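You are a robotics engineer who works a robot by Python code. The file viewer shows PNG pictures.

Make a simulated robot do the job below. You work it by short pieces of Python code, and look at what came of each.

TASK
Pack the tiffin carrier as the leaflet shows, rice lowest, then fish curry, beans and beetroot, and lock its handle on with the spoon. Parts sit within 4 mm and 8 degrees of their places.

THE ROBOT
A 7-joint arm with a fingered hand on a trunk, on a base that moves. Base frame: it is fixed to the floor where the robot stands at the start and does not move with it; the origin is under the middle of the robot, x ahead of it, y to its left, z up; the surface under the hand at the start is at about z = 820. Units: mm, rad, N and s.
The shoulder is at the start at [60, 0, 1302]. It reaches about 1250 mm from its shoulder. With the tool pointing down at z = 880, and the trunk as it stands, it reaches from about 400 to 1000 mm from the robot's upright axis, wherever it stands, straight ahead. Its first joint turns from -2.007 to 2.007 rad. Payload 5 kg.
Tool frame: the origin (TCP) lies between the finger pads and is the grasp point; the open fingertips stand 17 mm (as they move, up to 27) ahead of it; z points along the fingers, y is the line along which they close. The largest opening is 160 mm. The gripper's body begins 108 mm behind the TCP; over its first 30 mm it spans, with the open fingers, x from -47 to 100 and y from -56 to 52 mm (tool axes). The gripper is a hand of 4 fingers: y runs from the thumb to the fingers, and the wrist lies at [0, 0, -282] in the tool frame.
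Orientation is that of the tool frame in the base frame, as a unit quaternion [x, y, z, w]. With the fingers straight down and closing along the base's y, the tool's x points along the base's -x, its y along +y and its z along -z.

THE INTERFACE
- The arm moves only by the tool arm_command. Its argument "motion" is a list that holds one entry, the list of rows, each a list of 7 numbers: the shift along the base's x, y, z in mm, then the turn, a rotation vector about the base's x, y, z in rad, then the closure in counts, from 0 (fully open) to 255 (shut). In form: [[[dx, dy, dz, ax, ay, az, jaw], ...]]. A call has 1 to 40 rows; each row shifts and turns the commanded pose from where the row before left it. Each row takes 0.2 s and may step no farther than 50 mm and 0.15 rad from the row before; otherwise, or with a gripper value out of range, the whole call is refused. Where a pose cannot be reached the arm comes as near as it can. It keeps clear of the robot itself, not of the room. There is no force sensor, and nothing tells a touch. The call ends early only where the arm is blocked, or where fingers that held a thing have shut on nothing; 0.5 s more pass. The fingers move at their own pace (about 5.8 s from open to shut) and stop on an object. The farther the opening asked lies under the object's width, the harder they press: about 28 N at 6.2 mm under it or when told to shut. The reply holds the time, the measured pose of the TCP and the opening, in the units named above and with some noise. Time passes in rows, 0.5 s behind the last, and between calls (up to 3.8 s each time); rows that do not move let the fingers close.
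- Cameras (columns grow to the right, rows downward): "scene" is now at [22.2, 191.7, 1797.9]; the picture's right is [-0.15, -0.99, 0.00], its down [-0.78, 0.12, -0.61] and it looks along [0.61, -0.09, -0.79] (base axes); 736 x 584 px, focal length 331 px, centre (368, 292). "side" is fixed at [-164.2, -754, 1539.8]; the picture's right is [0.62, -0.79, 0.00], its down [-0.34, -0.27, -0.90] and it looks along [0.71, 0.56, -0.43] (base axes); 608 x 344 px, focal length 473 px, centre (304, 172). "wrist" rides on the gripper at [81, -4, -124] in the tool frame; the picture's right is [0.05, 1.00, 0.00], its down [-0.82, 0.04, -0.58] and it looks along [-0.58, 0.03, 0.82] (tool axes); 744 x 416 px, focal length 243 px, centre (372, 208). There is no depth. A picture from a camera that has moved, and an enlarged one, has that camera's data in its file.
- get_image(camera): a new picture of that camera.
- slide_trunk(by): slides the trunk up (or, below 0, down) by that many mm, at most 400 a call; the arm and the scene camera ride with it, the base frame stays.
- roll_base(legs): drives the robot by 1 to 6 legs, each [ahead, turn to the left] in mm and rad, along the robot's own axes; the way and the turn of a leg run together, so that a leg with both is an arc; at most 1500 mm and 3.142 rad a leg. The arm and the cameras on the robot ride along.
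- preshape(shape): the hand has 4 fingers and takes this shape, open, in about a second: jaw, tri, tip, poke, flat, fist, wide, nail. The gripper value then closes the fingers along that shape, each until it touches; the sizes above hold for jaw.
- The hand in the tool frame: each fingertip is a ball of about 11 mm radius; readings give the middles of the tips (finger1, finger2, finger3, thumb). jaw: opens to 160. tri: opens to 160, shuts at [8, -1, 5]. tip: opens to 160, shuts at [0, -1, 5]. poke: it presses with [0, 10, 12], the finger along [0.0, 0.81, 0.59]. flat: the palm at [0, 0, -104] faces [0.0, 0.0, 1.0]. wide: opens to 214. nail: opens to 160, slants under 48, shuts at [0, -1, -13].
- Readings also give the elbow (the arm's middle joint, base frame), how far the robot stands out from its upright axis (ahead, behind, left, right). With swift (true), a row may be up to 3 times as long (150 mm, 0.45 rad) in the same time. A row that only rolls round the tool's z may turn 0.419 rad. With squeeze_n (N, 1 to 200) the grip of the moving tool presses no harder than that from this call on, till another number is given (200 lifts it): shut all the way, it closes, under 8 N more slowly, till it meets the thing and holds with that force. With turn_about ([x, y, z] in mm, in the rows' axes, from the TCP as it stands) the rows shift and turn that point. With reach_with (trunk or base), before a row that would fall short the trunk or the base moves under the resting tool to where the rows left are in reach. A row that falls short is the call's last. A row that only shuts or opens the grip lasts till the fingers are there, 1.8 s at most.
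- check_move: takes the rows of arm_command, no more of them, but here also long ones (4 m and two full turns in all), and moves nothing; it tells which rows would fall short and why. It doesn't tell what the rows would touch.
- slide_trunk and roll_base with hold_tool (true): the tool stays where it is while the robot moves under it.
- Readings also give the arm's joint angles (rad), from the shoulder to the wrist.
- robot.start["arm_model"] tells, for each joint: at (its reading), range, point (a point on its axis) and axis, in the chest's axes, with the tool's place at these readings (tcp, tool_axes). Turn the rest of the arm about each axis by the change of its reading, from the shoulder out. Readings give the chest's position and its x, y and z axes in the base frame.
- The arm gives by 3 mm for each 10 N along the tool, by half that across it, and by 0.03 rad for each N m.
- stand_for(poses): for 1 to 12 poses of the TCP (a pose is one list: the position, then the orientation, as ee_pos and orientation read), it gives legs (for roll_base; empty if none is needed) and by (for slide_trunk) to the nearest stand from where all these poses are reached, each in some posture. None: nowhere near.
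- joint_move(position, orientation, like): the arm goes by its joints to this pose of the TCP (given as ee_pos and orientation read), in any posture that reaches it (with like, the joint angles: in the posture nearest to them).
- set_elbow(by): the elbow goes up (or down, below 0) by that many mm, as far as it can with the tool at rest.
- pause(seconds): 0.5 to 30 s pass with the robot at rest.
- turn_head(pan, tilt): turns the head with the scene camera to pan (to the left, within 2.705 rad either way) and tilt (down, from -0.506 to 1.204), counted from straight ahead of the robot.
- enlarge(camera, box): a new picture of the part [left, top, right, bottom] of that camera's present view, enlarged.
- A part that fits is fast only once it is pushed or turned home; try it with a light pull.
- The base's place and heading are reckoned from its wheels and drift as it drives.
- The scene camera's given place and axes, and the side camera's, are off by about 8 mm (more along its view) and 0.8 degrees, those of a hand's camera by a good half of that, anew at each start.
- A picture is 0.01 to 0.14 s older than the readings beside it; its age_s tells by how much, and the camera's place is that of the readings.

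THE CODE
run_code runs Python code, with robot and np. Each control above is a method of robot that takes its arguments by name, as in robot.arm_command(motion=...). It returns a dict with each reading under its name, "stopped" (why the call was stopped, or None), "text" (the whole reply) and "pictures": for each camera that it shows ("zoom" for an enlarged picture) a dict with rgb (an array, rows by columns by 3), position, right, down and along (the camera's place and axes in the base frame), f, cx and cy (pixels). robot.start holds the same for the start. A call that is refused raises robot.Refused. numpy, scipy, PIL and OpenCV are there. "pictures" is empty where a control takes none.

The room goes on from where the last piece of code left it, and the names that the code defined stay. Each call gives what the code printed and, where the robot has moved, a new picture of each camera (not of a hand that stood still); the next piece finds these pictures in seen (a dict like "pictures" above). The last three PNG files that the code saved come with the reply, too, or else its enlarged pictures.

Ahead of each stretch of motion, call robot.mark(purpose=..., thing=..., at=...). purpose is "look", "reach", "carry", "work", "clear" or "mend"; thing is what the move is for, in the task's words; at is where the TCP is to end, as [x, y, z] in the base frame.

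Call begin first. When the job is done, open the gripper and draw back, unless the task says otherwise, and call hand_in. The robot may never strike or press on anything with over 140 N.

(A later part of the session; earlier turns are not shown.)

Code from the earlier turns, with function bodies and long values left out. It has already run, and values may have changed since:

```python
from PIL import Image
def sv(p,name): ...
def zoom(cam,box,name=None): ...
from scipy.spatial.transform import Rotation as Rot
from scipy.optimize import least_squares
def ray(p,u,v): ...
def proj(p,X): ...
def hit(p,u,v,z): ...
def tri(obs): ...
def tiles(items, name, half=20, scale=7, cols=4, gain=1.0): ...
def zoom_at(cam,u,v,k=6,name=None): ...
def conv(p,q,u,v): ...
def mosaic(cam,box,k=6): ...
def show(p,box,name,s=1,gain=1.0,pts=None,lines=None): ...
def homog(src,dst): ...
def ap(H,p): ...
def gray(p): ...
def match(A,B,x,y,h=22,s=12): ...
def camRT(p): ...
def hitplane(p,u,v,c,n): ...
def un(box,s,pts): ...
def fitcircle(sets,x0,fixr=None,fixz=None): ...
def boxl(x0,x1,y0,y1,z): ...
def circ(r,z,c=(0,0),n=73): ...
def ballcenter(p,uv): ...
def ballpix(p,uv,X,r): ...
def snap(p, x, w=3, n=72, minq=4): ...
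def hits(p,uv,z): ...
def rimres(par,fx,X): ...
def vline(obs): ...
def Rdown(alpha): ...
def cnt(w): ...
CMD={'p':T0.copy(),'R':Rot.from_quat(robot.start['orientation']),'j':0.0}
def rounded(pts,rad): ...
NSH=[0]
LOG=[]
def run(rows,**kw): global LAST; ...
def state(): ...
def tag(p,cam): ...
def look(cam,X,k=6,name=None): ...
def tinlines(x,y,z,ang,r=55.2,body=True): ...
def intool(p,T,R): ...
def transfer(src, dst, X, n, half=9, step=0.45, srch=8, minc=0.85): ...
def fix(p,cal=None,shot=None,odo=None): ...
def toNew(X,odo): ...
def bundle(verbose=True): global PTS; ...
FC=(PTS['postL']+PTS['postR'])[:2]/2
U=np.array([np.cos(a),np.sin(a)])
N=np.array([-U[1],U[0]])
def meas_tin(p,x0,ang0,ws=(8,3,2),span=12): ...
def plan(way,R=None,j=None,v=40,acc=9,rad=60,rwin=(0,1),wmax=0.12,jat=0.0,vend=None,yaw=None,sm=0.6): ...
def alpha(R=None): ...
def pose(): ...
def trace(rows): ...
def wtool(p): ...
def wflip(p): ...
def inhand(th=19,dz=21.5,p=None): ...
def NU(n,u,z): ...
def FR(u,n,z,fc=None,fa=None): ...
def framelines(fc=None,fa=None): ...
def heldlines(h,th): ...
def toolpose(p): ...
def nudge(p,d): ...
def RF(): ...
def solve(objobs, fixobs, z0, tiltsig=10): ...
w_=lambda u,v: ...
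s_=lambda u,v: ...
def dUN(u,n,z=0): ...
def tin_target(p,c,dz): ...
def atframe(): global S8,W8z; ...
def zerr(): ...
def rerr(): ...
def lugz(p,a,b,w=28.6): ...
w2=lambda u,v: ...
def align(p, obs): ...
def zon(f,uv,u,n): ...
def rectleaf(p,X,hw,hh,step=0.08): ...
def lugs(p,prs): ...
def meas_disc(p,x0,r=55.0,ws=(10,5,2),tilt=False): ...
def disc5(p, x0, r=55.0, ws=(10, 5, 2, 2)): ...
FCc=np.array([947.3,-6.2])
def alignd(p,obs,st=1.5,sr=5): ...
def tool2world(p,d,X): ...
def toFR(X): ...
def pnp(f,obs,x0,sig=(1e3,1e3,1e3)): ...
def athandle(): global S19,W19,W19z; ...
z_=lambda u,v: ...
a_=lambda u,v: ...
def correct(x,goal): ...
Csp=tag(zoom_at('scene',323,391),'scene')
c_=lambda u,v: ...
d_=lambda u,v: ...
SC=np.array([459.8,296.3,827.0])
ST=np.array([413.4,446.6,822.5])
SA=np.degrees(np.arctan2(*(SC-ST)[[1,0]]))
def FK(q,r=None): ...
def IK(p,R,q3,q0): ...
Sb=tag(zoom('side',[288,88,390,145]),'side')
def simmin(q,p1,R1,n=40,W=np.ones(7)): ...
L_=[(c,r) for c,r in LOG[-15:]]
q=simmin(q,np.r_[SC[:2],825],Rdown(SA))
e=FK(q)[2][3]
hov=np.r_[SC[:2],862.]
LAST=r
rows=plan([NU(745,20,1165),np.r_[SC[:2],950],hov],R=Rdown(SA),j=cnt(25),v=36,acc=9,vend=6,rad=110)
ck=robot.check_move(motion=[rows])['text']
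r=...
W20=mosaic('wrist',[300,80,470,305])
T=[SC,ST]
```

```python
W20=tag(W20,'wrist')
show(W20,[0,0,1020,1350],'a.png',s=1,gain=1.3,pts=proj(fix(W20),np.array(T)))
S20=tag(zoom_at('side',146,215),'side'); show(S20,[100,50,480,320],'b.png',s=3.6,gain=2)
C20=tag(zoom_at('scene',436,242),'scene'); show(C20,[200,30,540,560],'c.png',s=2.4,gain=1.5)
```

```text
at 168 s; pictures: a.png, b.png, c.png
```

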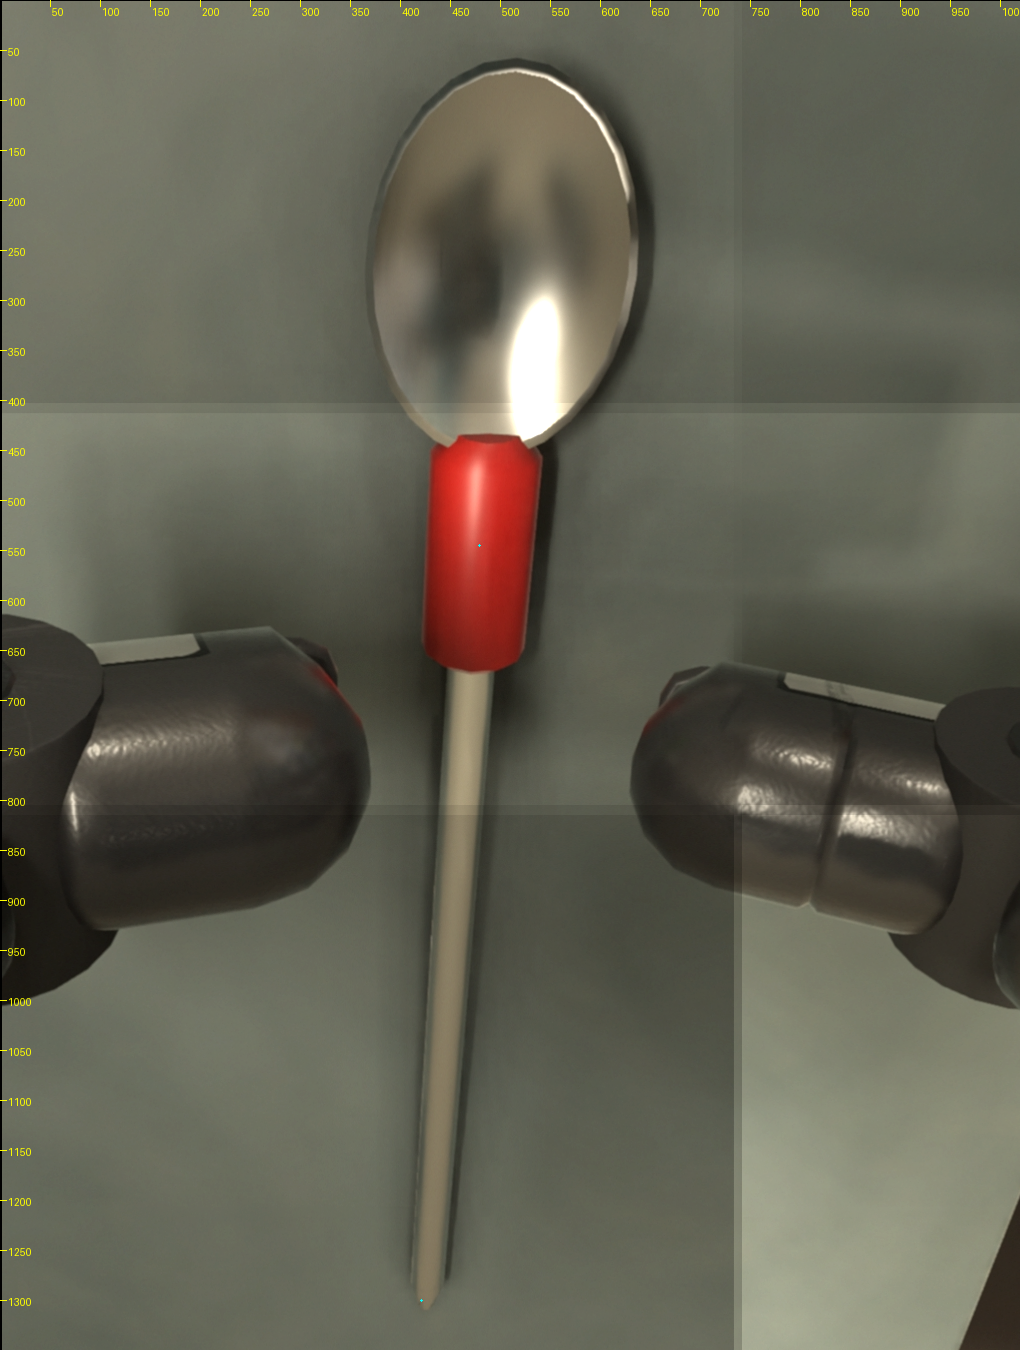

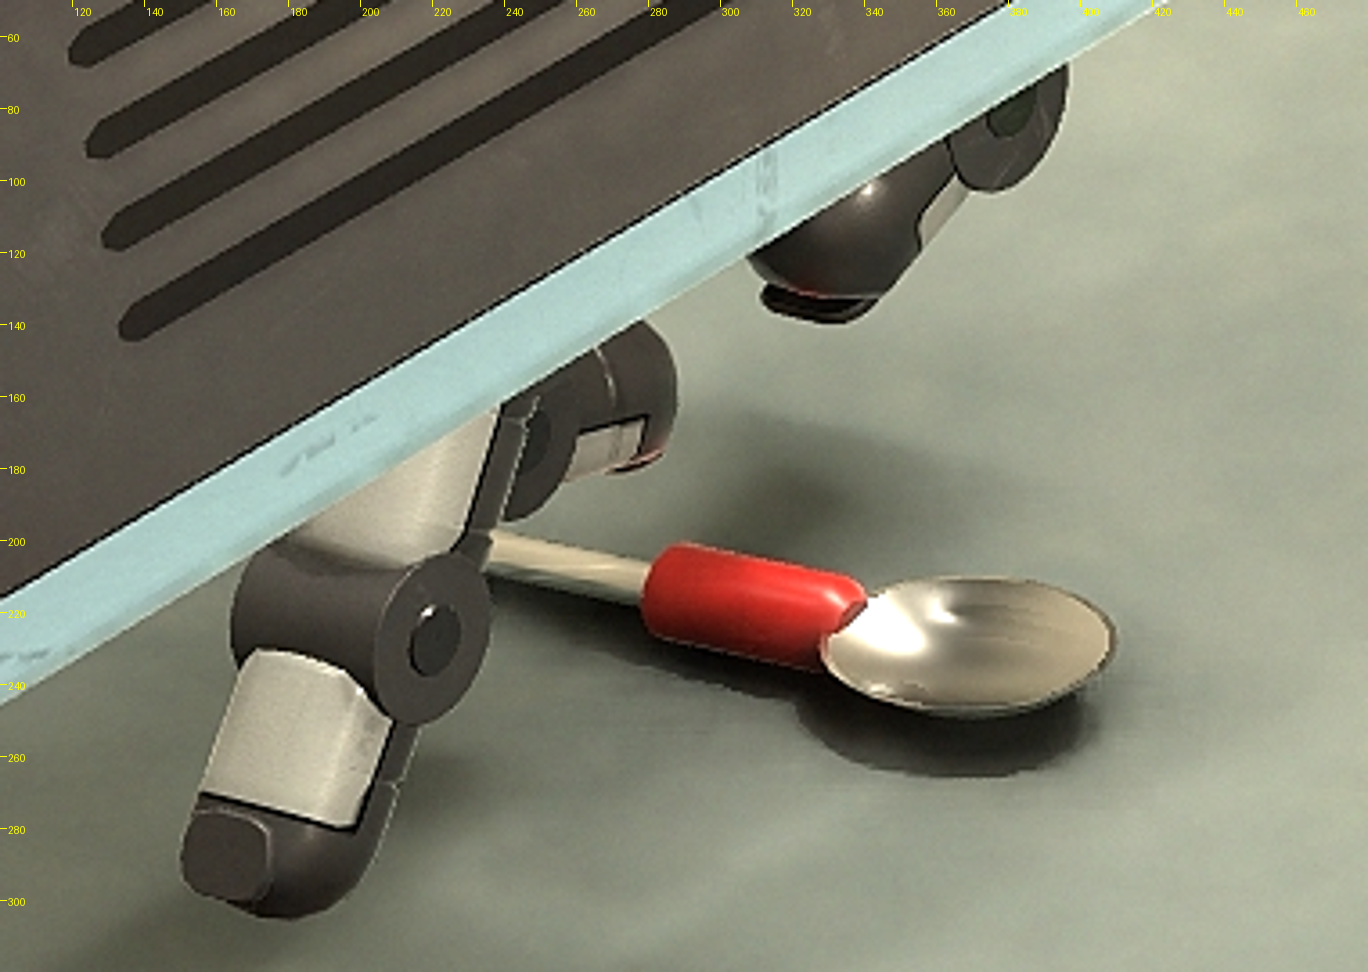

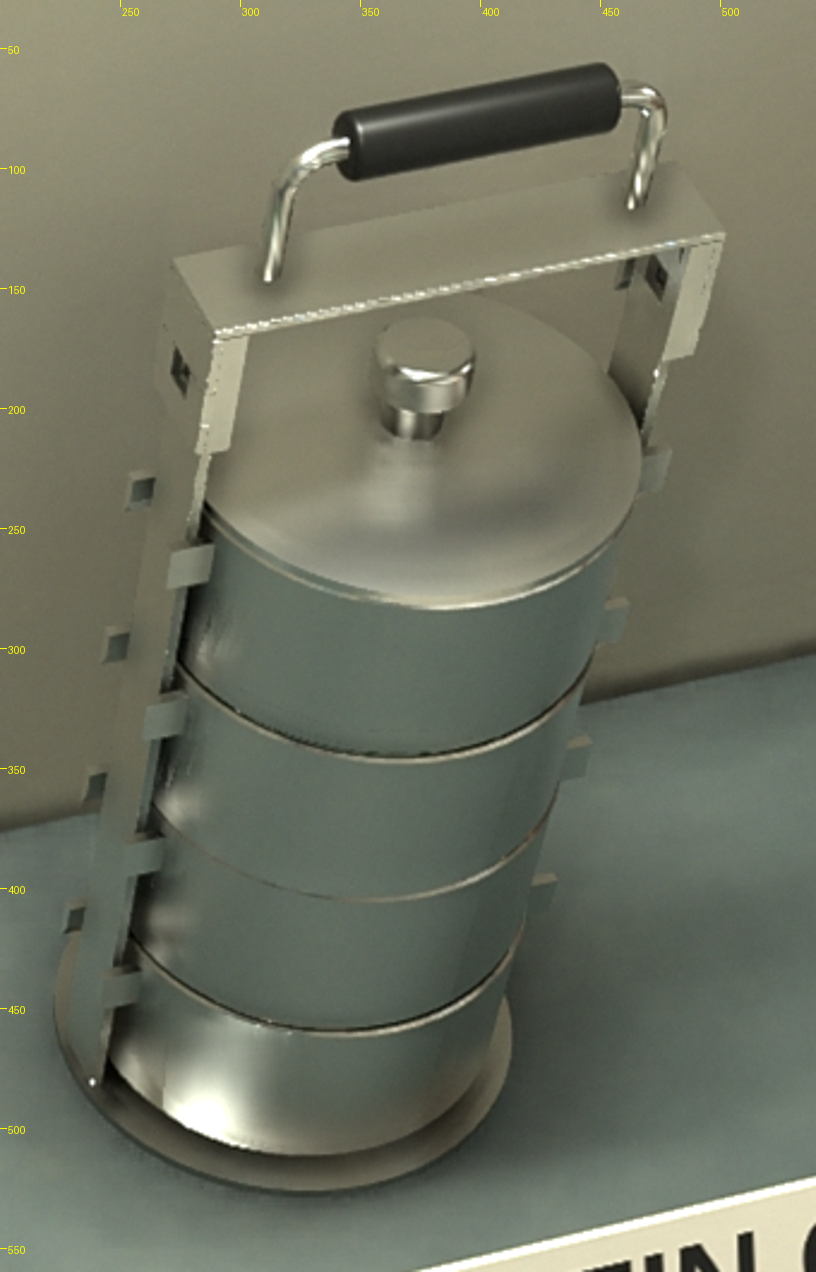

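```python
wt=fix(wtool(W20))
def atx(p,u,v,x):
    o,d=ray(p,u,v); return o+d*(x-o[0])/d[0]
for nm,uv in [('thumb nail corner',(328,648)),('finger nail corner',(668,682))]:
    print(nm,[atx(wt,*uv,x).round(1) for x in (5,6,7)])
def atz(p,u,v,z): return hit(p,u,v,z)
print('collar in tool',atz(wt,480,548,861.6-827).round(1),'tip',atz(wt,426,1309,861.6-822.5).round(1))
e_=lambda u,v: un([100,50],3.6,[(u,v)])[0]
X,r=tri([(fix(W20),328,648),(fix(S20),*e_(830,318))]); print('thumb nail',X.round(1),r,CMD['R'].inv().apply(X-CMD['p']).round(1))
g_=lambda u,v: un([200,30],2.4,[(u,v)])[0]
fC,fS=fix(C20),fix(Sb)
for nm,a,b in [('FL',(215,330),(72,444)),('FR',(725,233),(1167,580)),('BR',(678,163),(1222,512)),('BL',(174,261),(143,379))]:
    X,r=tri([(fC,*g_(*a)),(fS,*s_(*b))]); print(nm,toFR(X).round(1),r)
def atu(p,uv,u):
    o,d=ray(p,*uv); t=(u-(o[:2]-FC)@U)/(d[:2]@U); return toFR(o+d*t)[0]
def atn(p,uv,n):
    o,d=ray(p,*uv); t=(n-(o[:2]-FC)@N)/(d[:2]@N); return toFR(o+d*t)[0]
print('side: left hole (inner)',atn(fS,s_(157.5,609),0).round(1),'right hole (outer)',atn(fS,s_(1183,743),0).round(1))
print('scene: left hole (outer)',atn(fC,g_(181,371),0).round(1),'right hole (inner)',atn(fC,g_(657,274),0).round(1))
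```

```text
thumb nail corner [array([  5. , -17. ,   1.1]), array([  6. , -16.9,  -0.6]), array([  7. , -16.8,  -2.2])]
finger nail corner [array([ 5. , 16.3, -2.4]), array([ 6., 16., -4.]), array([ 7. , 15.6, -5.6])]
collar in tool [ 0.  -1.  34.6] tip [-158.    -0.1   39.1]
thumb nail [476.8 295.6 863.1] [0.4, 0.4] [  5.7 -16.   -1.1]
FL [[ -62.7  -13.1 1088.9]] [0.5, 0.5]
FR [[  62.5  -13.4 1088.8]] [0.2, 0.2]
BR [[  62.4   11.8 1088.7]] [0.2, 0.2]
BL [[ -62.7   11.7 1088.7]] [0.4, 0.4]
side: left hole (inner) [ -56.7    0.  1065.6] right hole (outer) [  62.4   -0.  1065.6]
scene: left hole (outer) [ -62.4    0.  1066.3] right hole (inner) [  56.6   -0.  1067. ]
at 168 s; pictures: none, as the robot has not moved
```

```python
g=np.r_[SC[:2],820.2]+dUN(-1.5,0.6)
robot.mark(purpose='reach',thing='spoon',at=[float(v) for v in g])
rows=plan([g],v=14,acc=6,vend=3)+[[0,0,0,0,0,0,255.]]
trace(rows); r=run(rows,squeeze_n=15)
W21=tag(mosaic('wrist',[322,105,446,335]),'wrist'); show(W21,[0,0,744,1380],'a.png',s=1,gain=1.4)
S21=tag(zoom_at('side',146,215),'side'); show(S21,[100,50,480,320],'b.png',s=3.6,gain=2)
```

```text
N 529 U -138 z 859 a -73 j 215 | N 530 U -138 z 851 a -73 j 215 | N 530 U -138 z 840 a -73 j 215 | N 530 U -139 z 832 a -73 j 215 | N 530 U -139 z 826 a -73 j 215 | N 530 U -139 z 822 a -73 j 215 | N 530 U -139 z 820 a -73 j 215 | N 530 U -139 z 820 a -73 j 255 | 
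t 171.4 pos [458.5, 297.4, 820.8] err [-1.4 -0.5  0.6] rot err mrad [-3.2  2.4 -1.2] w 5.0
 tips [[30.1, 109.0, -2.2], [-0.2, 10.9, -11.6], [-29.7, 111.7, -4.2], [0.0, -15.7, -14.0]] q [-0.915, 0.988, -0.37, 2.339, 2.012, 0.34, 1.703] elbow [369.0, 406.9, 1542.5] chest [98.3, 9.3, 1301.9]
at 171 s; pictures: scene, wrist, side, a.png, b.png
```

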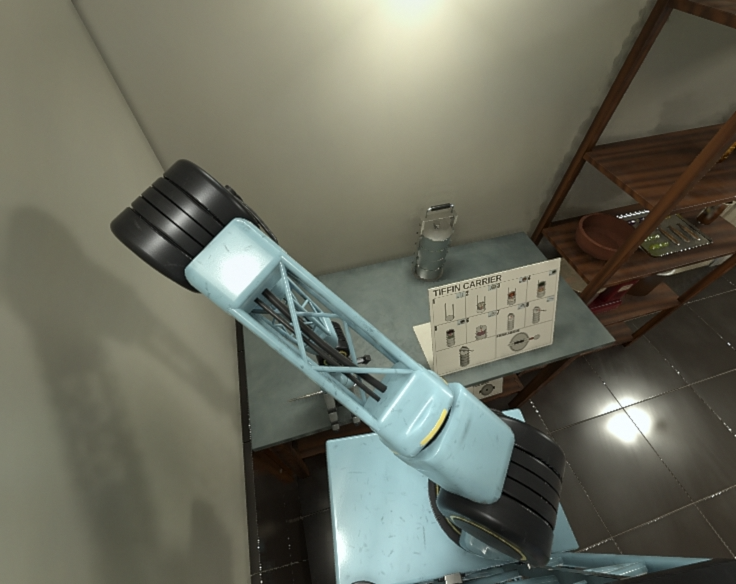

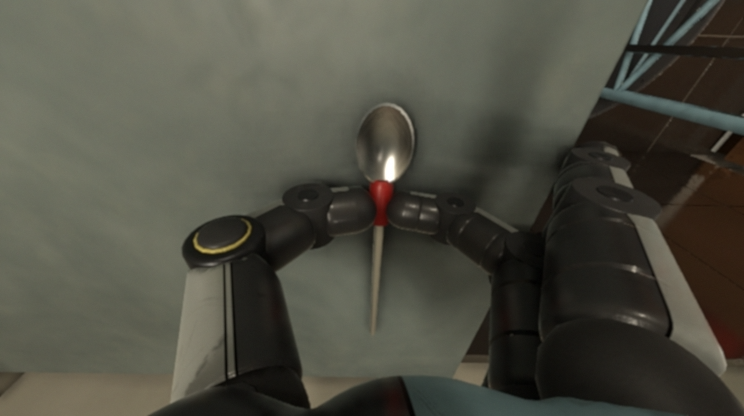

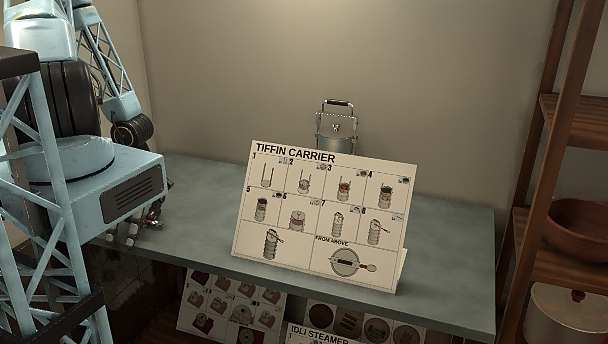

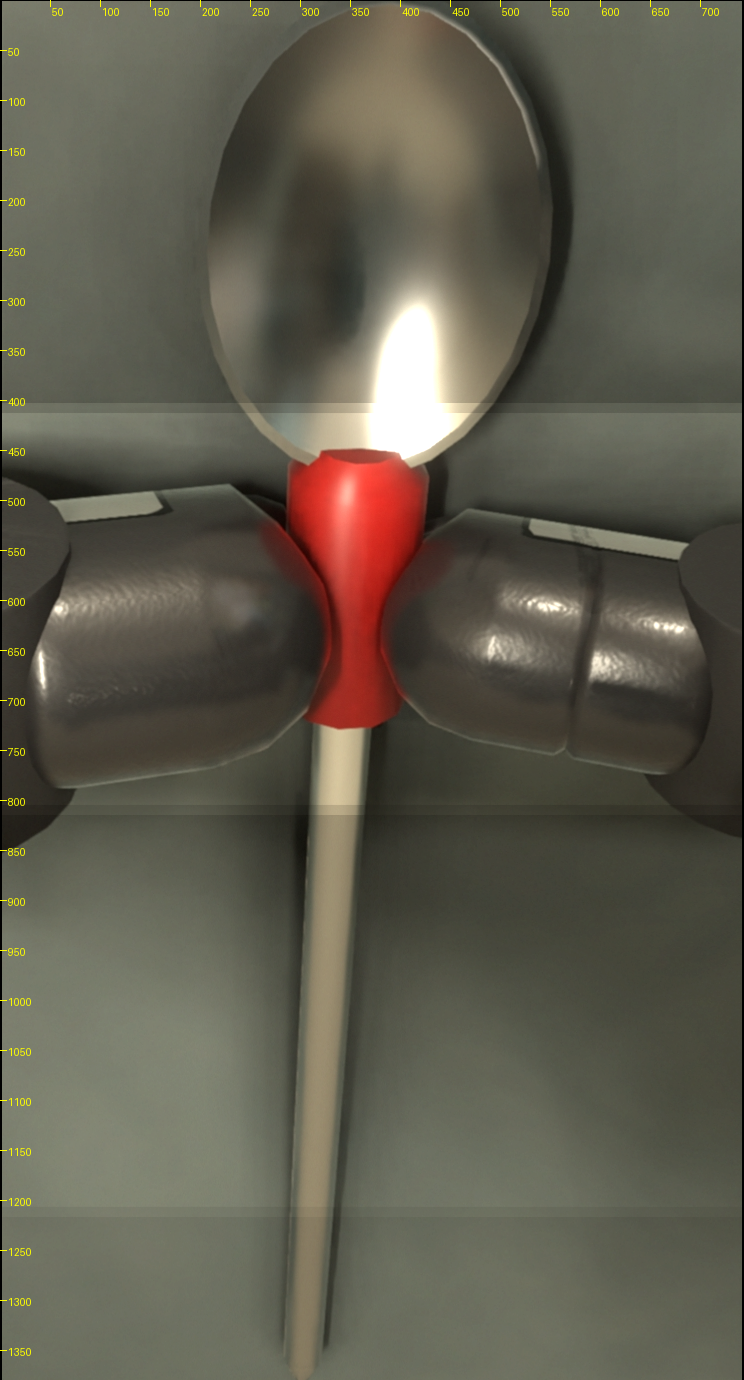

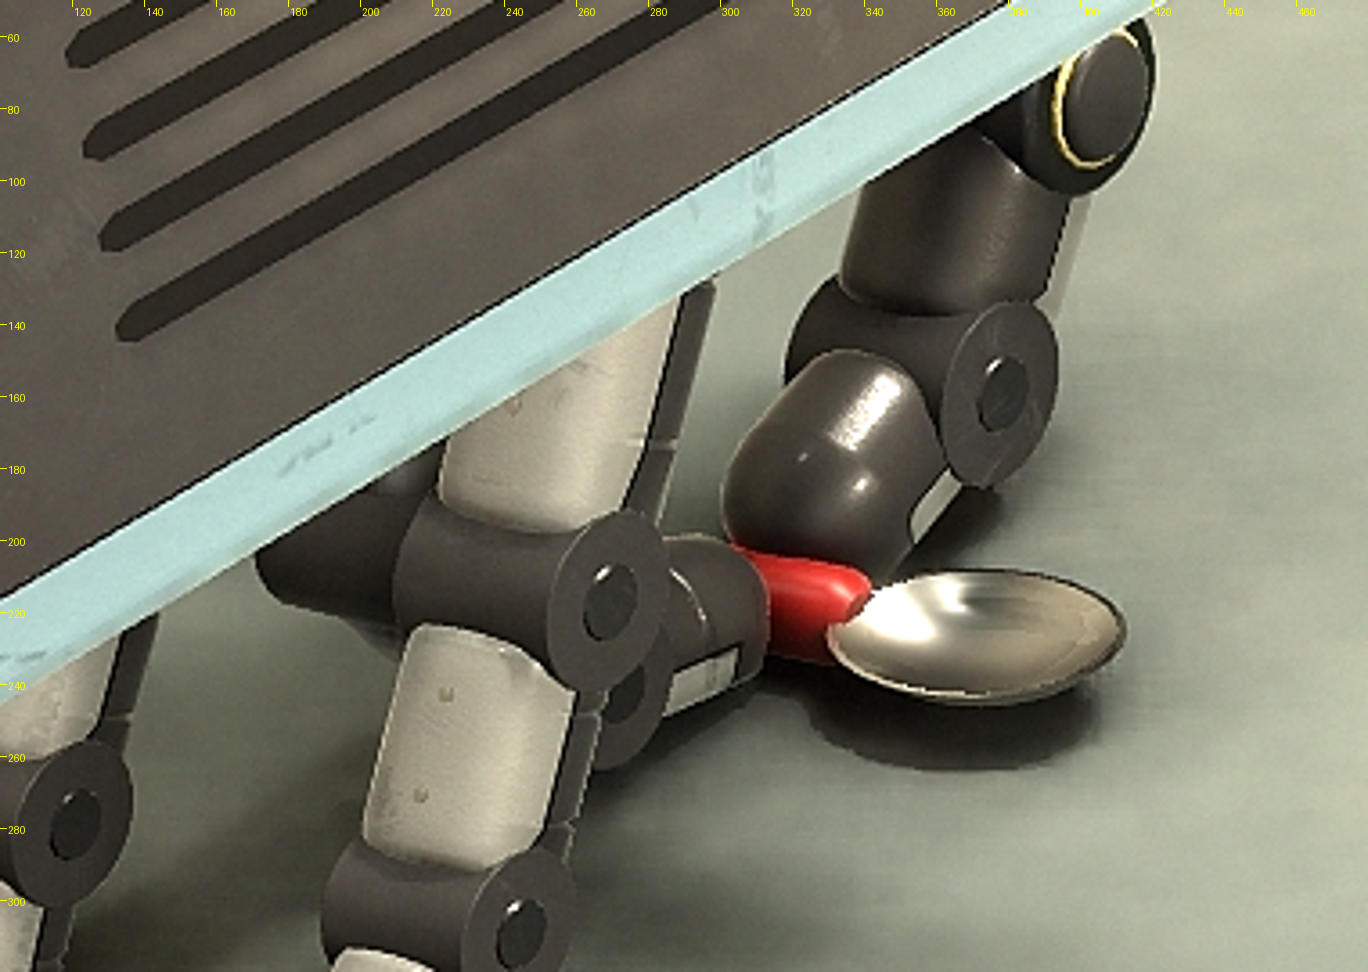

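```python
W21t=tag(zoom('wrist',[312,290,436,359]),'wrist')
pre=FR(240,-0.5,1060)
robot.mark(purpose='carry',thing='spoon',at=[float(v) for v in pre])
rows=[[0,0,dz,0,0,0,255.] for dz in (4,8,8,8,5)]
r=run(rows)
W22=tag(mosaic('wrist',[322,105,446,370]),'wrist'); show(W22,[0,0,744,1590],'a.png',s=0.9,gain=1.4)
S22=tag(zoom_at('side',146,215),'side'); show(S22,[100,50,480,320],'b.png',s=3.6,gain=2)
W22t=tag(zoom('wrist',[312,290,436,359]),'wrist')
Image.fromarray(np.clip(np.concatenate([np.asarray(W21t['rgb'])[:,200:550],np.asarray(W22t['rgb'])[:,200:550]],1)*1.5,0,255).astype('uint8')).resize((1400,832),Image.BICUBIC).save('c.png')
```

```text
t 172.9 pos [459.5, 298.6, 851.4] err [-0.4  0.7 -1.8] rot err mrad [-2.8 -0.4 -1.2] w 4.2
 tips [[30.8, 108.3, -0.5], [-0.2, 10.9, -11.6], [-30.5, 99.8, 2.9], [0.0, -15.7, -14.0]] q [-0.869, 0.894, -0.332, 2.368, 1.915, 0.271, 1.766] elbow [371.7, 372.4, 1583.4] chest [98.6, 9.3, 1301.8]
at 173 s; pictures: scene, wrist, side, a.png, b.png, c.png
```

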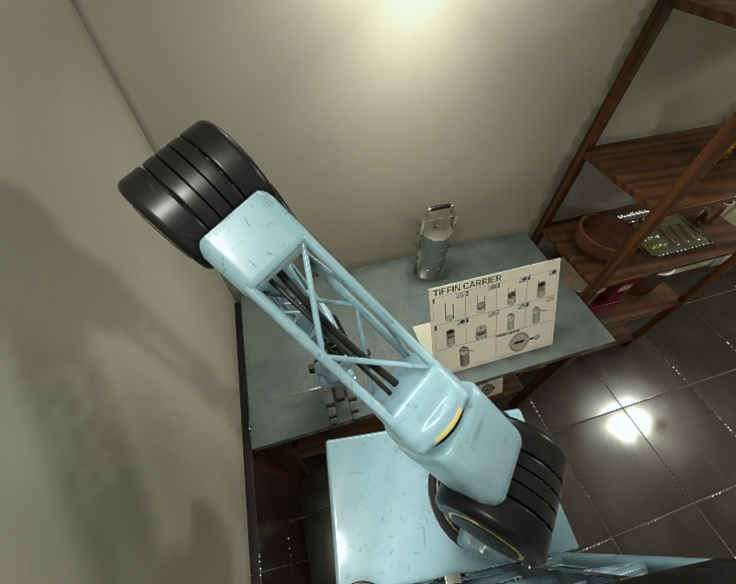

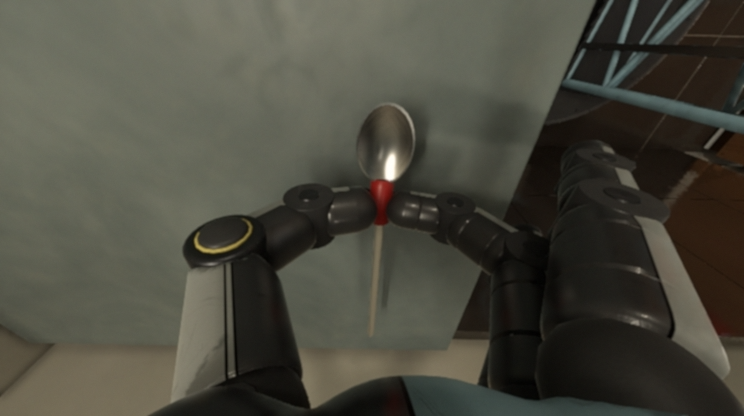

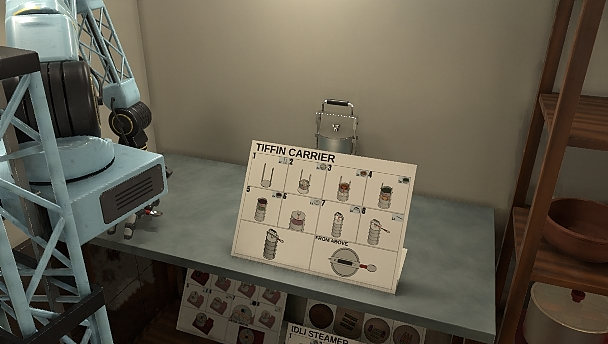

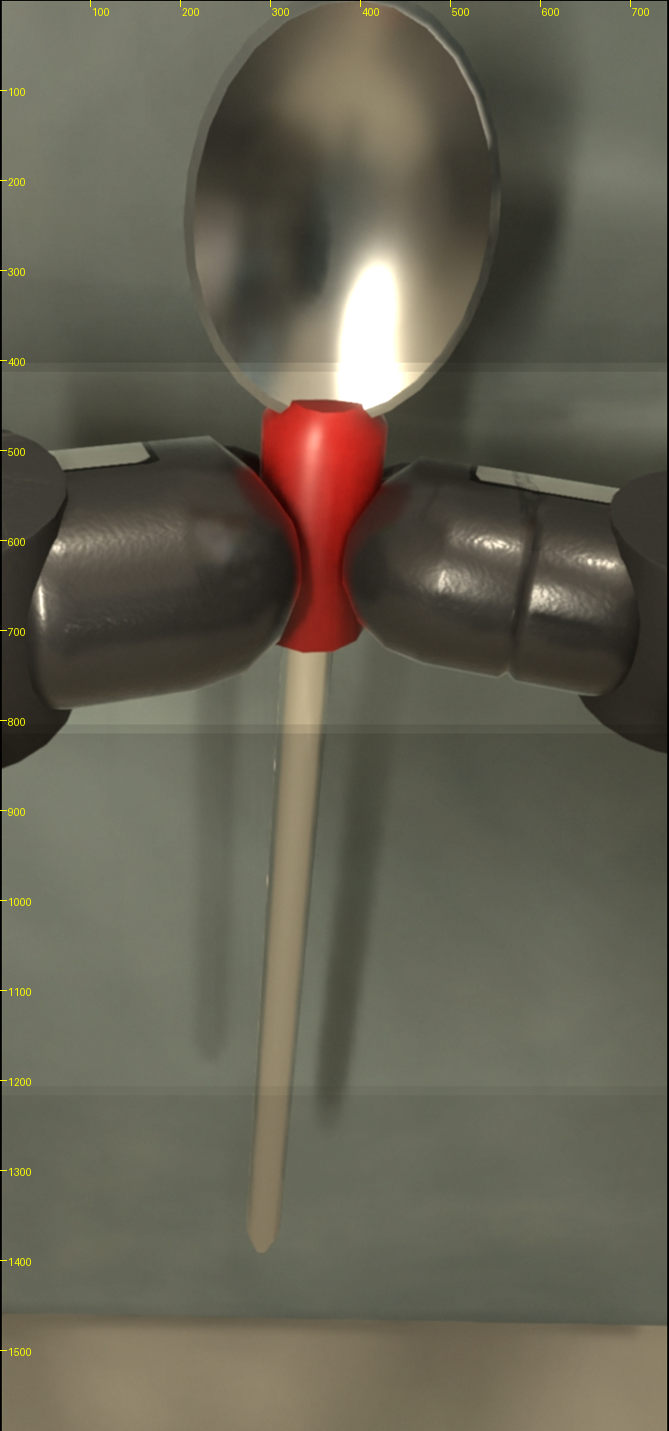

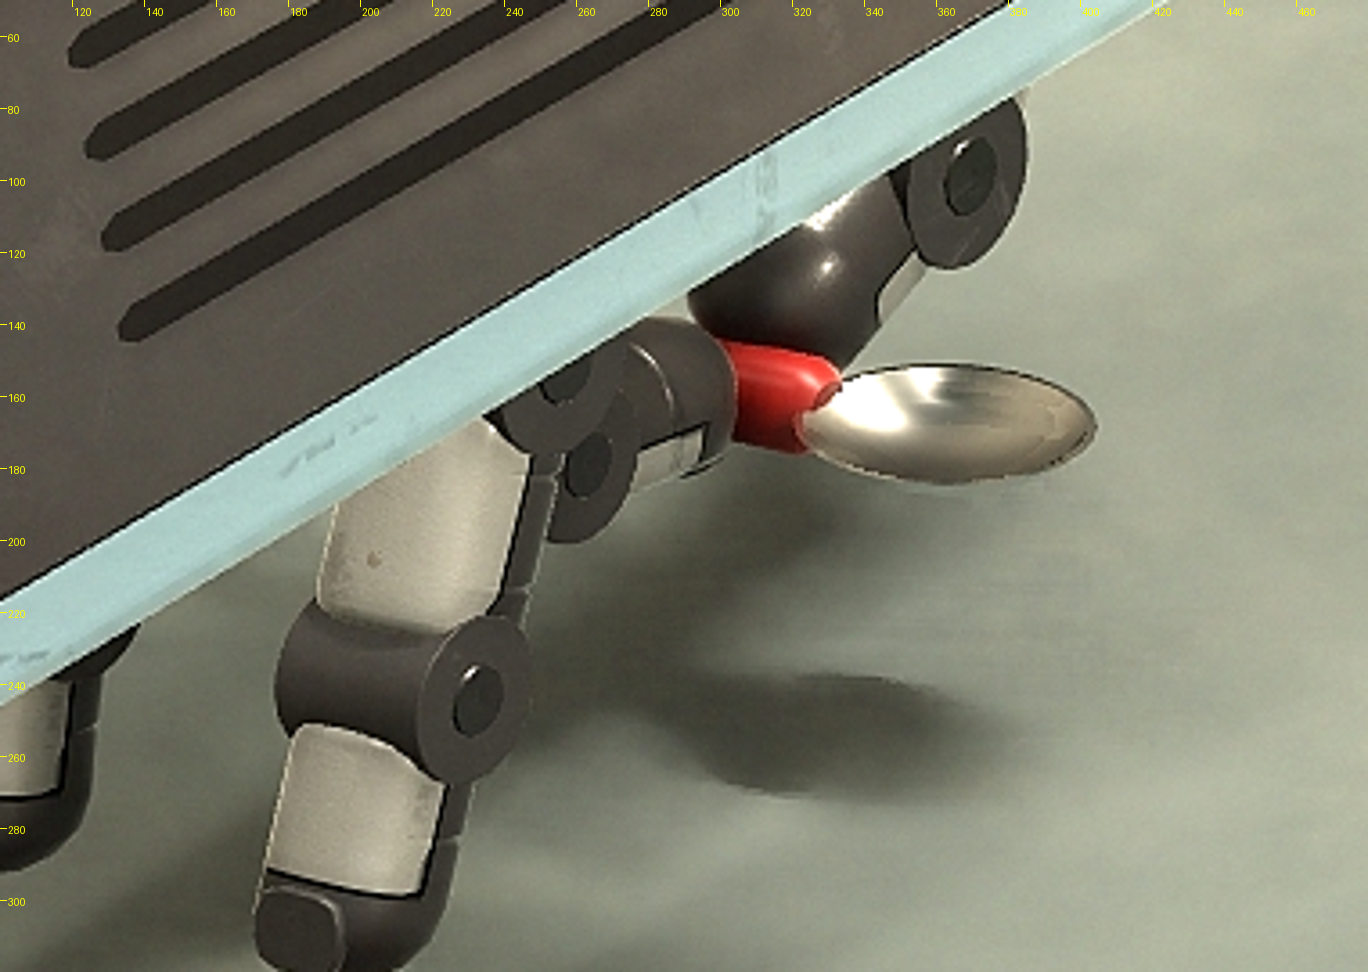

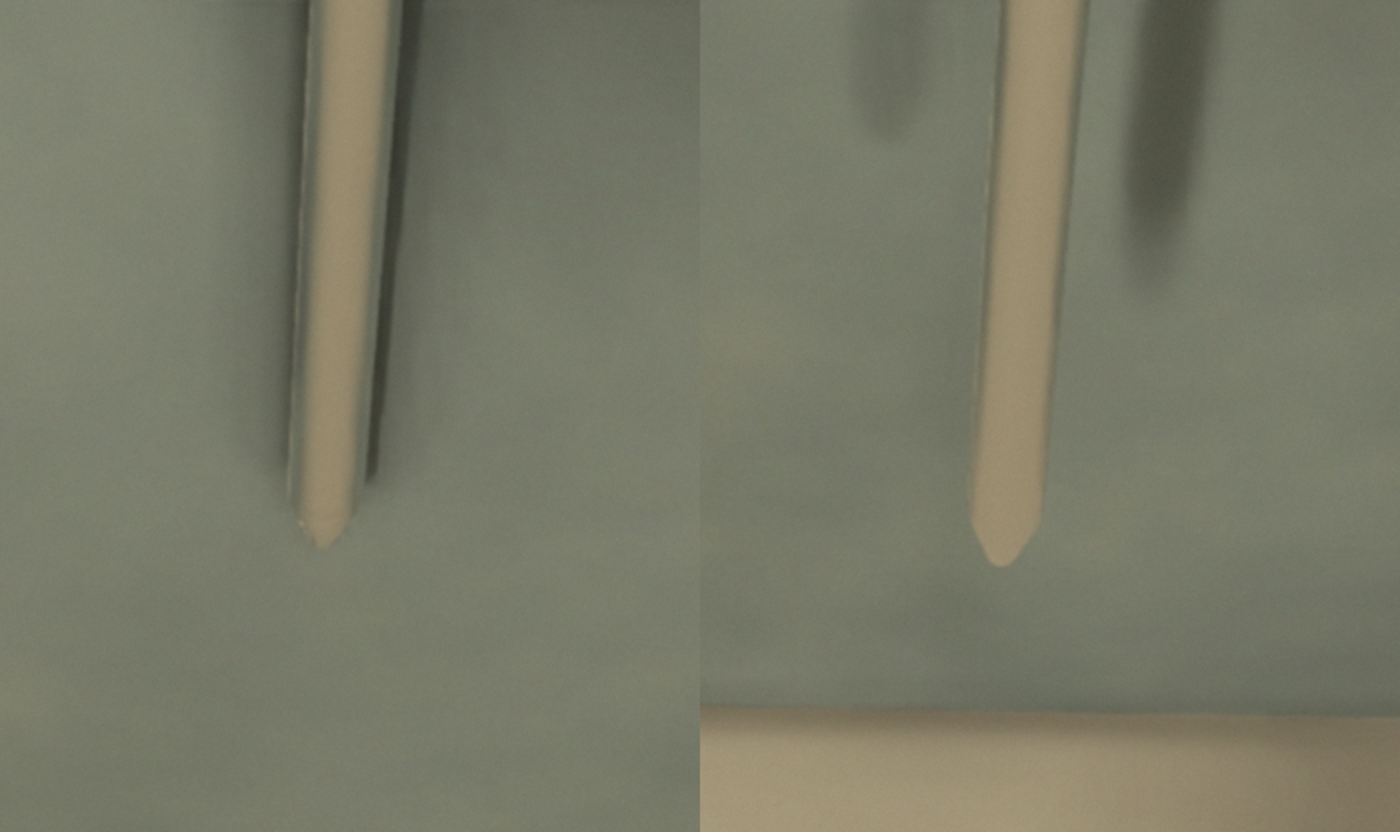

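```python
def ellres(p,uvs,Ro,t,m):
    a=np.linspace(0,2*np.pi,721); E=np.c_[m[0]+m[2]*np.cos(a),m[3]*np.sin(a),np.full_like(a,m[1])]@Ro.T+t
    q=proj(p,E); c=q.mean(0); out=[]
    for uv in uvs:
        i=np.argmin(np.linalg.norm(q[:-1]-uv,axis=1)); tg=q[i+1]-q[i-1 if i else -2]; n=np.array([tg[1],-tg[0]]); n/=np.linalg.norm(n)
        if n@(q[i]-c)<0: n=-n
        out.append(n@(uv-q[i]))
    return np.array(out)
w20=fix(W20); s20=fix(S20); csp=fix(Csp)
Ew=np.array([(515,58),(440,88),(390,170),(366,270),(378,365),(420,428),(575,418),(620,340),(638,235),(622,150),(575,80)],float)
Es=un([100,50],3.6,[(985,576),(1118,640),(975,716),(821,650),(1080,598),(1090,688),(870,698),(890,588)])
Ec=un([100,150],2.8,[(1205,209),(1298,275),(1158,380),(1072,290),(1270,228),(1250,352),(1100,364),(1120,236)])
R0=Rot.from_rotvec([0,0,np.radians(SA)])
def f(x):
    Ro=(R0*Rot.from_rotvec(x[3:6]/1000)).as_matrix(); t=SC+x[:3]; m=x[6:10]; L=x[10]
    w=nudge(w20,x[11:17]); s=nudge(s20,np.r_[x[17:20],0,0,0])
    tip=t+Ro@[-L,0,0]
    return np.r_[ellres(w,Ew,Ro,t,m)/3,ellres(s,Es,Ro,t,m)/.6,ellres(csp,Ec,Ro,t,m)/.8,(proj(w,tip)[0]-[426,1305])/3,(proj(csp,tip)[0]-c_(130,579))/.6,
      (proj(w,t)[0]-[480,548])/[2,5],(proj(csp,t)[0]-c_(1000,346))/.6,(proj(s,t)[0]-e_(753,607))/.8,x[11:14]/1,x[14:17]/3,x[17:20]/1,(tip[2]-822.8)/.7]
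s=least_squares(f,np.r_[0,0,0,0,-28,0,34.5,1,20,14.5,157.5,np.zeros(9)]); print(s.x.round(1)); print(s.fun.round(1))
SM=s.x[6:10]; SL=s.x[10]
C22=tag(zoom_at('scene',320,390),'scene'); show(C22,[100,150,636,430],'a.png',s=2.8,gain=1.3)
```

```text
[  0.4   0.1  -0.6  89.6 -22.3   3.9  34.3   1.5  21.2  14.6 157.5   0.7
  -1.    0.3  -0.4  -0.6  -1.2   0.3  -0.2   0.1]
[ 0.1  0.4 -1.2  0.   0.9  0.1  0.6 -0.1 -0.1 -0.4 -0.   0.1 -0.8  0.
 -0.9 -0.5  0.7 -0.9 -0.   1.2  0.1  0.9  0.1  0.2  0.5  0.1  0.1 -0.4
  0.3  0.2  0.2 -0.1  0.8 -0.4  0.   1.   0.2  0.7 -1.   0.3 -0.1 -0.2
 -0.4  0.3 -0.2  0.1  0.1]
at 173 s; pictures: a.png
```

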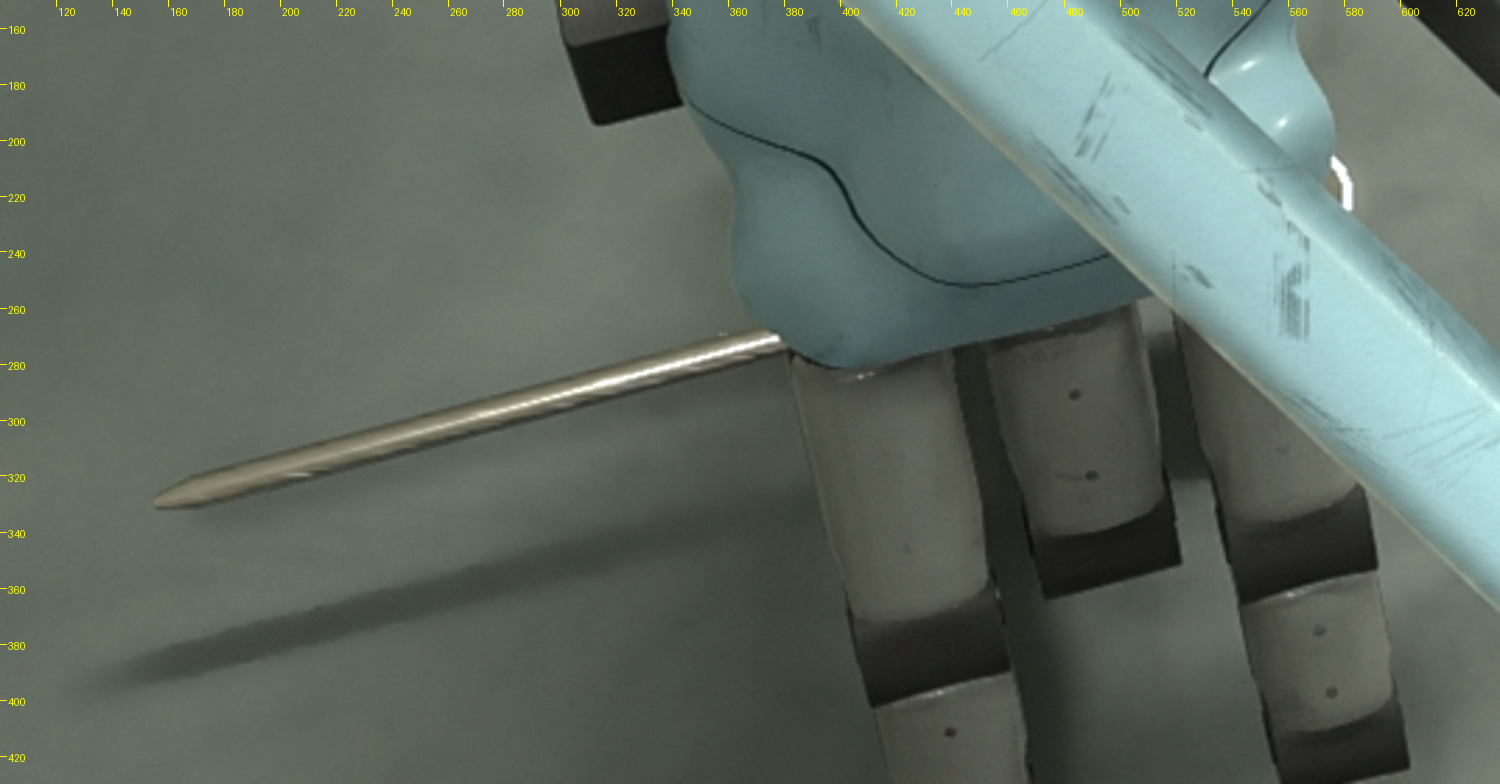

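```python
w22=fix(W22); s22=fix(S22); c22=fix(C22)
Ew2=np.array([(184,220),(501,195),(215,90),(460,45),(205,330),(470,325),(260,398),(400,405)],float)/0.9
Es2=un([100,50],3.6,[(955,363),(1097,425),(950,483),(795,425),(1050,382),(1050,467),(850,467),(860,377)])
def f(x):
    Ro=(R0*Rot.from_rotvec(x[3:6]/1000)).as_matrix(); t=SC+x[:3]
    w=nudge(w22,x[6:12]); s=nudge(s22,np.r_[x[12:15],0,0,0]); tip=t+Ro@[-SL,0,0]
    return np.r_[ellres(w,Ew2,Ro,t,SM)/3,ellres(s,Es2,Ro,t,SM)/.6,(proj(w,tip)[0]-[261/.9,1249/.9])/3,(proj(c22,tip)[0]-c_(154,503))/1,
      (proj(w,t)[0][0]-321/.9)/2,x[6:9]/1.5,x[9:12]/3,x[12:15]/1]
s=least_squares(f,np.r_[0,0,33,0,-28,0,np.zeros(9)]); x=s.x; print(x.round(1)); print(s.fun.round(1))
Ro=(R0*Rot.from_rotvec(x[3:6]/1000)); t=SC+x[:3]
# in the tool frame, by way of the wrist camera
a=fix(wtool(W22)); b=nudge(w22,x[6:12]); A=np.stack([a['right'],a['down'],a['along']],1); B=np.stack([b['right'],b['down'],b['along']],1)
tin=A@B.T@(t-b['position'])+a['position']; Rin=Rot.from_matrix(A@B.T@Ro.as_matrix())
print('in tool',tin.round(1),(Rot.from_rotvec([np.pi,0,0])*Rin).as_rotvec().round(4),'tip',(tin+Rin.apply([-SL,0,0])).round(1))
print('vs CMD',CMD['R'].inv().apply(t-CMD['p']).round(1),CMD['R'].inv().apply(t+Ro.apply([-SL,0,0])-CMD['p']).round(1))
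Rins=Rot.from_matrix(RF())*Rin.inv()
off=np.r_[FCc-FC,0]
def tcp_for(utip,n=-0.5,z=1065.9): return FR(utip+SL,n,z)-Rins.apply(tin)+off
pre=tcp_for(62.5+14); print(pre.round(1),toFR(pre).round(1),alpha(Rins))
way=[NU(560,-125,1010),NU(760,40,1195),NU(880,600,1195),pre+dUN(22,0,12),pre]
rows=plan(way,R=Rins,v=40,acc=8,vend=5,rad=90,rwin=(0.1,0.8)); trace(rows); print(len(rows)); print(robot.check_move(motion=[rows[:40]])['text'])
```

```text
[  2.2   1.5  31.9 -28.5 -12.4   5.9   0.4  -0.4   0.1  -1.2  -0.5  -0.5
   0.1  -0.3  -0.1]
[ 0.4 -0.6 -0.2 -0.3  0.7 -0.2 -0.6 -0.1  0.9 -1.   0.3 -0.7  0.1 -0.8
 -0.2 -1.7  0.5 -0.3 -0.2  0.1 -1.4  0.3 -0.3  0.1 -0.4 -0.2 -0.2  0.1
 -0.3 -0.1]
in tool [-0.3 -1.1 -4.4] [-0.028 -0.01   0.007] tip [-157.8   -0.1   -2.8]
vs CMD [ 0.7 -2.  -5.7] [-156.7   -1.    -3.7]
[1019.2 -229.2 1061.5] [[ 233.1   -3.7 1061.5]] -72.14002849786674
N 531 U -139 z 859 a -73 j 255 | N 534 U -137 z 872 a -73 j 255 | N 538 U -135 z 893 a -73 j 255 | N 543 U -133 z 921 a -73 j 255 | N 552 U -128 z 957 a -73 j 255 | N 566 U -118 z 993 a -73 j 255 | N 584 U -104 z 1025 a -73 j 255 | N 607 U -87 z 1052 a -73 j 255 | N 631 U -66 z 1076 a -73 j 255 | N 656 U -46 z 1099 a -73 j 255 | N 681 U -25 z 1122 a -73 j 255 | N 706 U -5 z 1145 a -73 j 255 | N 729 U 19 z 1166 a -73 j 255 | N 750 U 49 z 1181 a -73 j 255 | N 766 U 84 z 1191 a -73 j 255 | N 777 U 122 z 1195 a -72 j 255 | N 786 U 160 z 1195 a -72 j 255 | N 794 U 199 z 1195 a -72 j 255 | N 802 U 238 z 1195 a -72 j 255 | N 811 U 276 z 1195 a -72 j 255 | N 819 U 315 z 1195 a -72 j 255 | N 827 U 354 z 1195 a -72 j 255 | N 836 U 393 z 1195 a -72 j 255 | N 844 U 431 z 1195 a -72 j 255 | N 852 U 470 z 1195 a -72 j 255 | N 860 U 509 z 1195 a -72 j 255 | N 869 U 547 z 1192 a -72 j 255 | N 880 U 578 z 1174 a -72 j 255 |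 N 887 U 582 z 1143 a -72 j 255 | N 890 U 573 z 1116 a -72 j 255 | N 893 U 563 z 1095 a -72 j 255 | N 895 U 554 z 1079 a -72 j 255 | N 896 U 546 z 1069 a -72 j 255 | N 896 U 540 z 1063 a -72 j 255 | N 896 U 537 z 1061 a -72 j 255 | 
35
every row is in reach
fingertips at the last pose, as now bent (base frame): [[926.0, -291.0, 1059.0], [1008.0, -233.0, 1073.0], [915.0, -231.0, 1056.0], [1034.0, -224.0, 1076.0]]
at 173 s; pictures: scene, wrist, side
```

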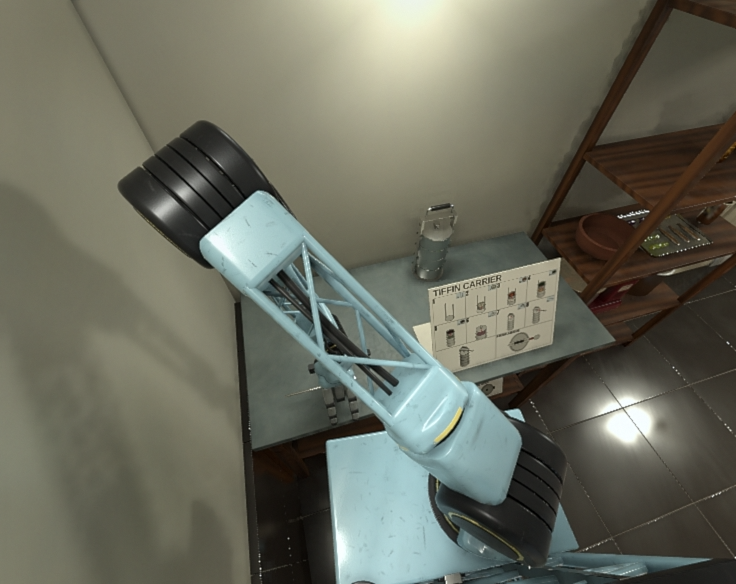

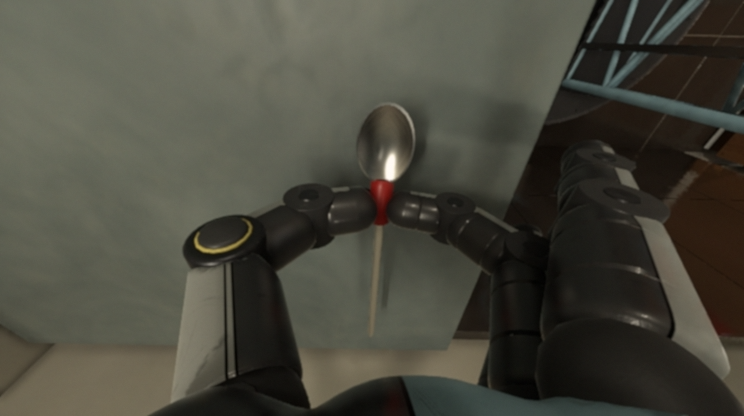

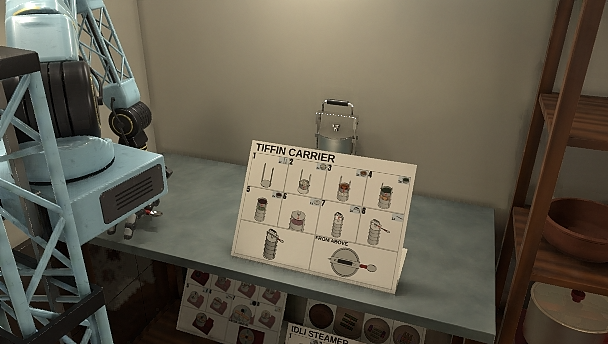

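```python
way=[NU(550,-130,960),NU(765,40,1142),NU(795,552,1135),pre+dUN(8,-22,6),pre]
rows=plan(way,R=Rins,v=38,acc=8,vend=5,rad=90,rwin=(0.1,0.8)); trace(rows)
p=CMD['p'].copy(); dmin=1e9
for q in rows:
    p=p+q[:3]
    for xx in np.linspace(-158,56,30):
        u,n,z=toFR(p+dUN(xx,1,4))[0]
        dmin=min(dmin,np.linalg.norm([max(abs(u)-63,0),max(abs(n)-14,0),max(z-1132,0)]),np.hypot(max(np.hypot(u,n)-66,0),max(z-1032,0)))
ck=robot.check_move(motion=[rows[:40]])['text']; print(len(rows),dmin,ck)
if ck.startswith('every row is in reach') and dmin>11 and len(rows)<=40:
    robot.mark(purpose='carry',thing='spoon',at=[float(v) for v in pre])
    r=run(rows)
def atspoon():
    global W23,S23,W23z
    W23=tag(mosaic('wrist',[322,100,446,368]),'wrist'); show(W23,[0,0,744,1608],'a.png',s=0.9,gain=1.4)
    W23z=tag(zoom('wrist',[312,290,436,359]),'wrist'); show(W23z,[150,60,570,416],'b.png',s=3,gain=1.4)
    S23=tag(mosaic('side',[308,98,432,155]),'side'); show(S23,[20,40,744,342],'c.png',s=2.6,gain=2)
atspoon()
```

```text
N 531 U -139 z 859 a -73 j 255 | N 534 U -137 z 872 a -73 j 255 | N 538 U -135 z 893 a -73 j 255 | N 547 U -130 z 920 a -73 j 255 | N 562 U -119 z 953 a -73 j 255 | N 581 U -105 z 982 a -73 j 255 | N 604 U -87 z 1006 a -73 j 255 | N 629 U -68 z 1027 a -73 j 255 | N 654 U -48 z 1048 a -73 j 255 | N 678 U -29 z 1069 a -73 j 255 | N 703 U -9 z 1089 a -73 j 255 | N 727 U 13 z 1109 a -73 j 255 | N 746 U 40 z 1125 a -73 j 255 | N 760 U 74 z 1136 a -73 j 255 | N 768 U 110 z 1140 a -72 j 255 | N 771 U 148 z 1141 a -72 j 255 | N 774 U 186 z 1140 a -72 j 255 | N 776 U 223 z 1139 a -72 j 255 | N 778 U 261 z 1139 a -72 j 255 | N 780 U 299 z 1138 a -72 j 255 | N 782 U 336 z 1138 a -72 j 255 | N 785 U 374 z 1137 a -72 j 255 | N 787 U 412 z 1137 a -72 j 255 | N 789 U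 449 z 1136 a -72 j 255 | N 792 U 487 z 1135 a -72 j 255 | N 801 U 523 z 1129 a -72 j 255 | N 819 U 546 z 1114 a -72 j 255 | N 841 U 548 z 1096 a -72 j 255 | N 859 U 545 z 1082 a -72 j 255 | N 874 U 543 z 1072 a -72 j 255 | N 886 U 540 z 1066 a -72 j 255 | N 893 U 538 z 1062 a -72 j 255 | N 896 U 537 z 1061 a -72 j 255 | 
33 12.056983716516129 every row is in reach
fingertips at the last pose, as now bent (base frame): [[926.0, -291.0, 1059.0], [1009.0, -233.0, 1073.0], [915.0, -231.0, 1056.0], [1034.0, -224.0, 1076.0]]
t 179.9 pos [1019.5, -227.5, 1062.2] err [0.3 1.7 0.7] rot err mrad [-4.2 -2.   2.2] w 3.9
 tips [[30.8, 108.3, -0.5], [-0.2, 10.9, -11.6], [-30.0, 96.2, 5.6], [0.0, -15.7, -14.0]] q [0.18, 1.175, -0.737, 0.953, 0.747, 1.22, 2.213] elbow [629.1, -2.0, 1464.0] chest [99.4, 10.1, 1301.9]
at 180 s; pictures: scene, wrist, side, a.png, b.png, c.png
```

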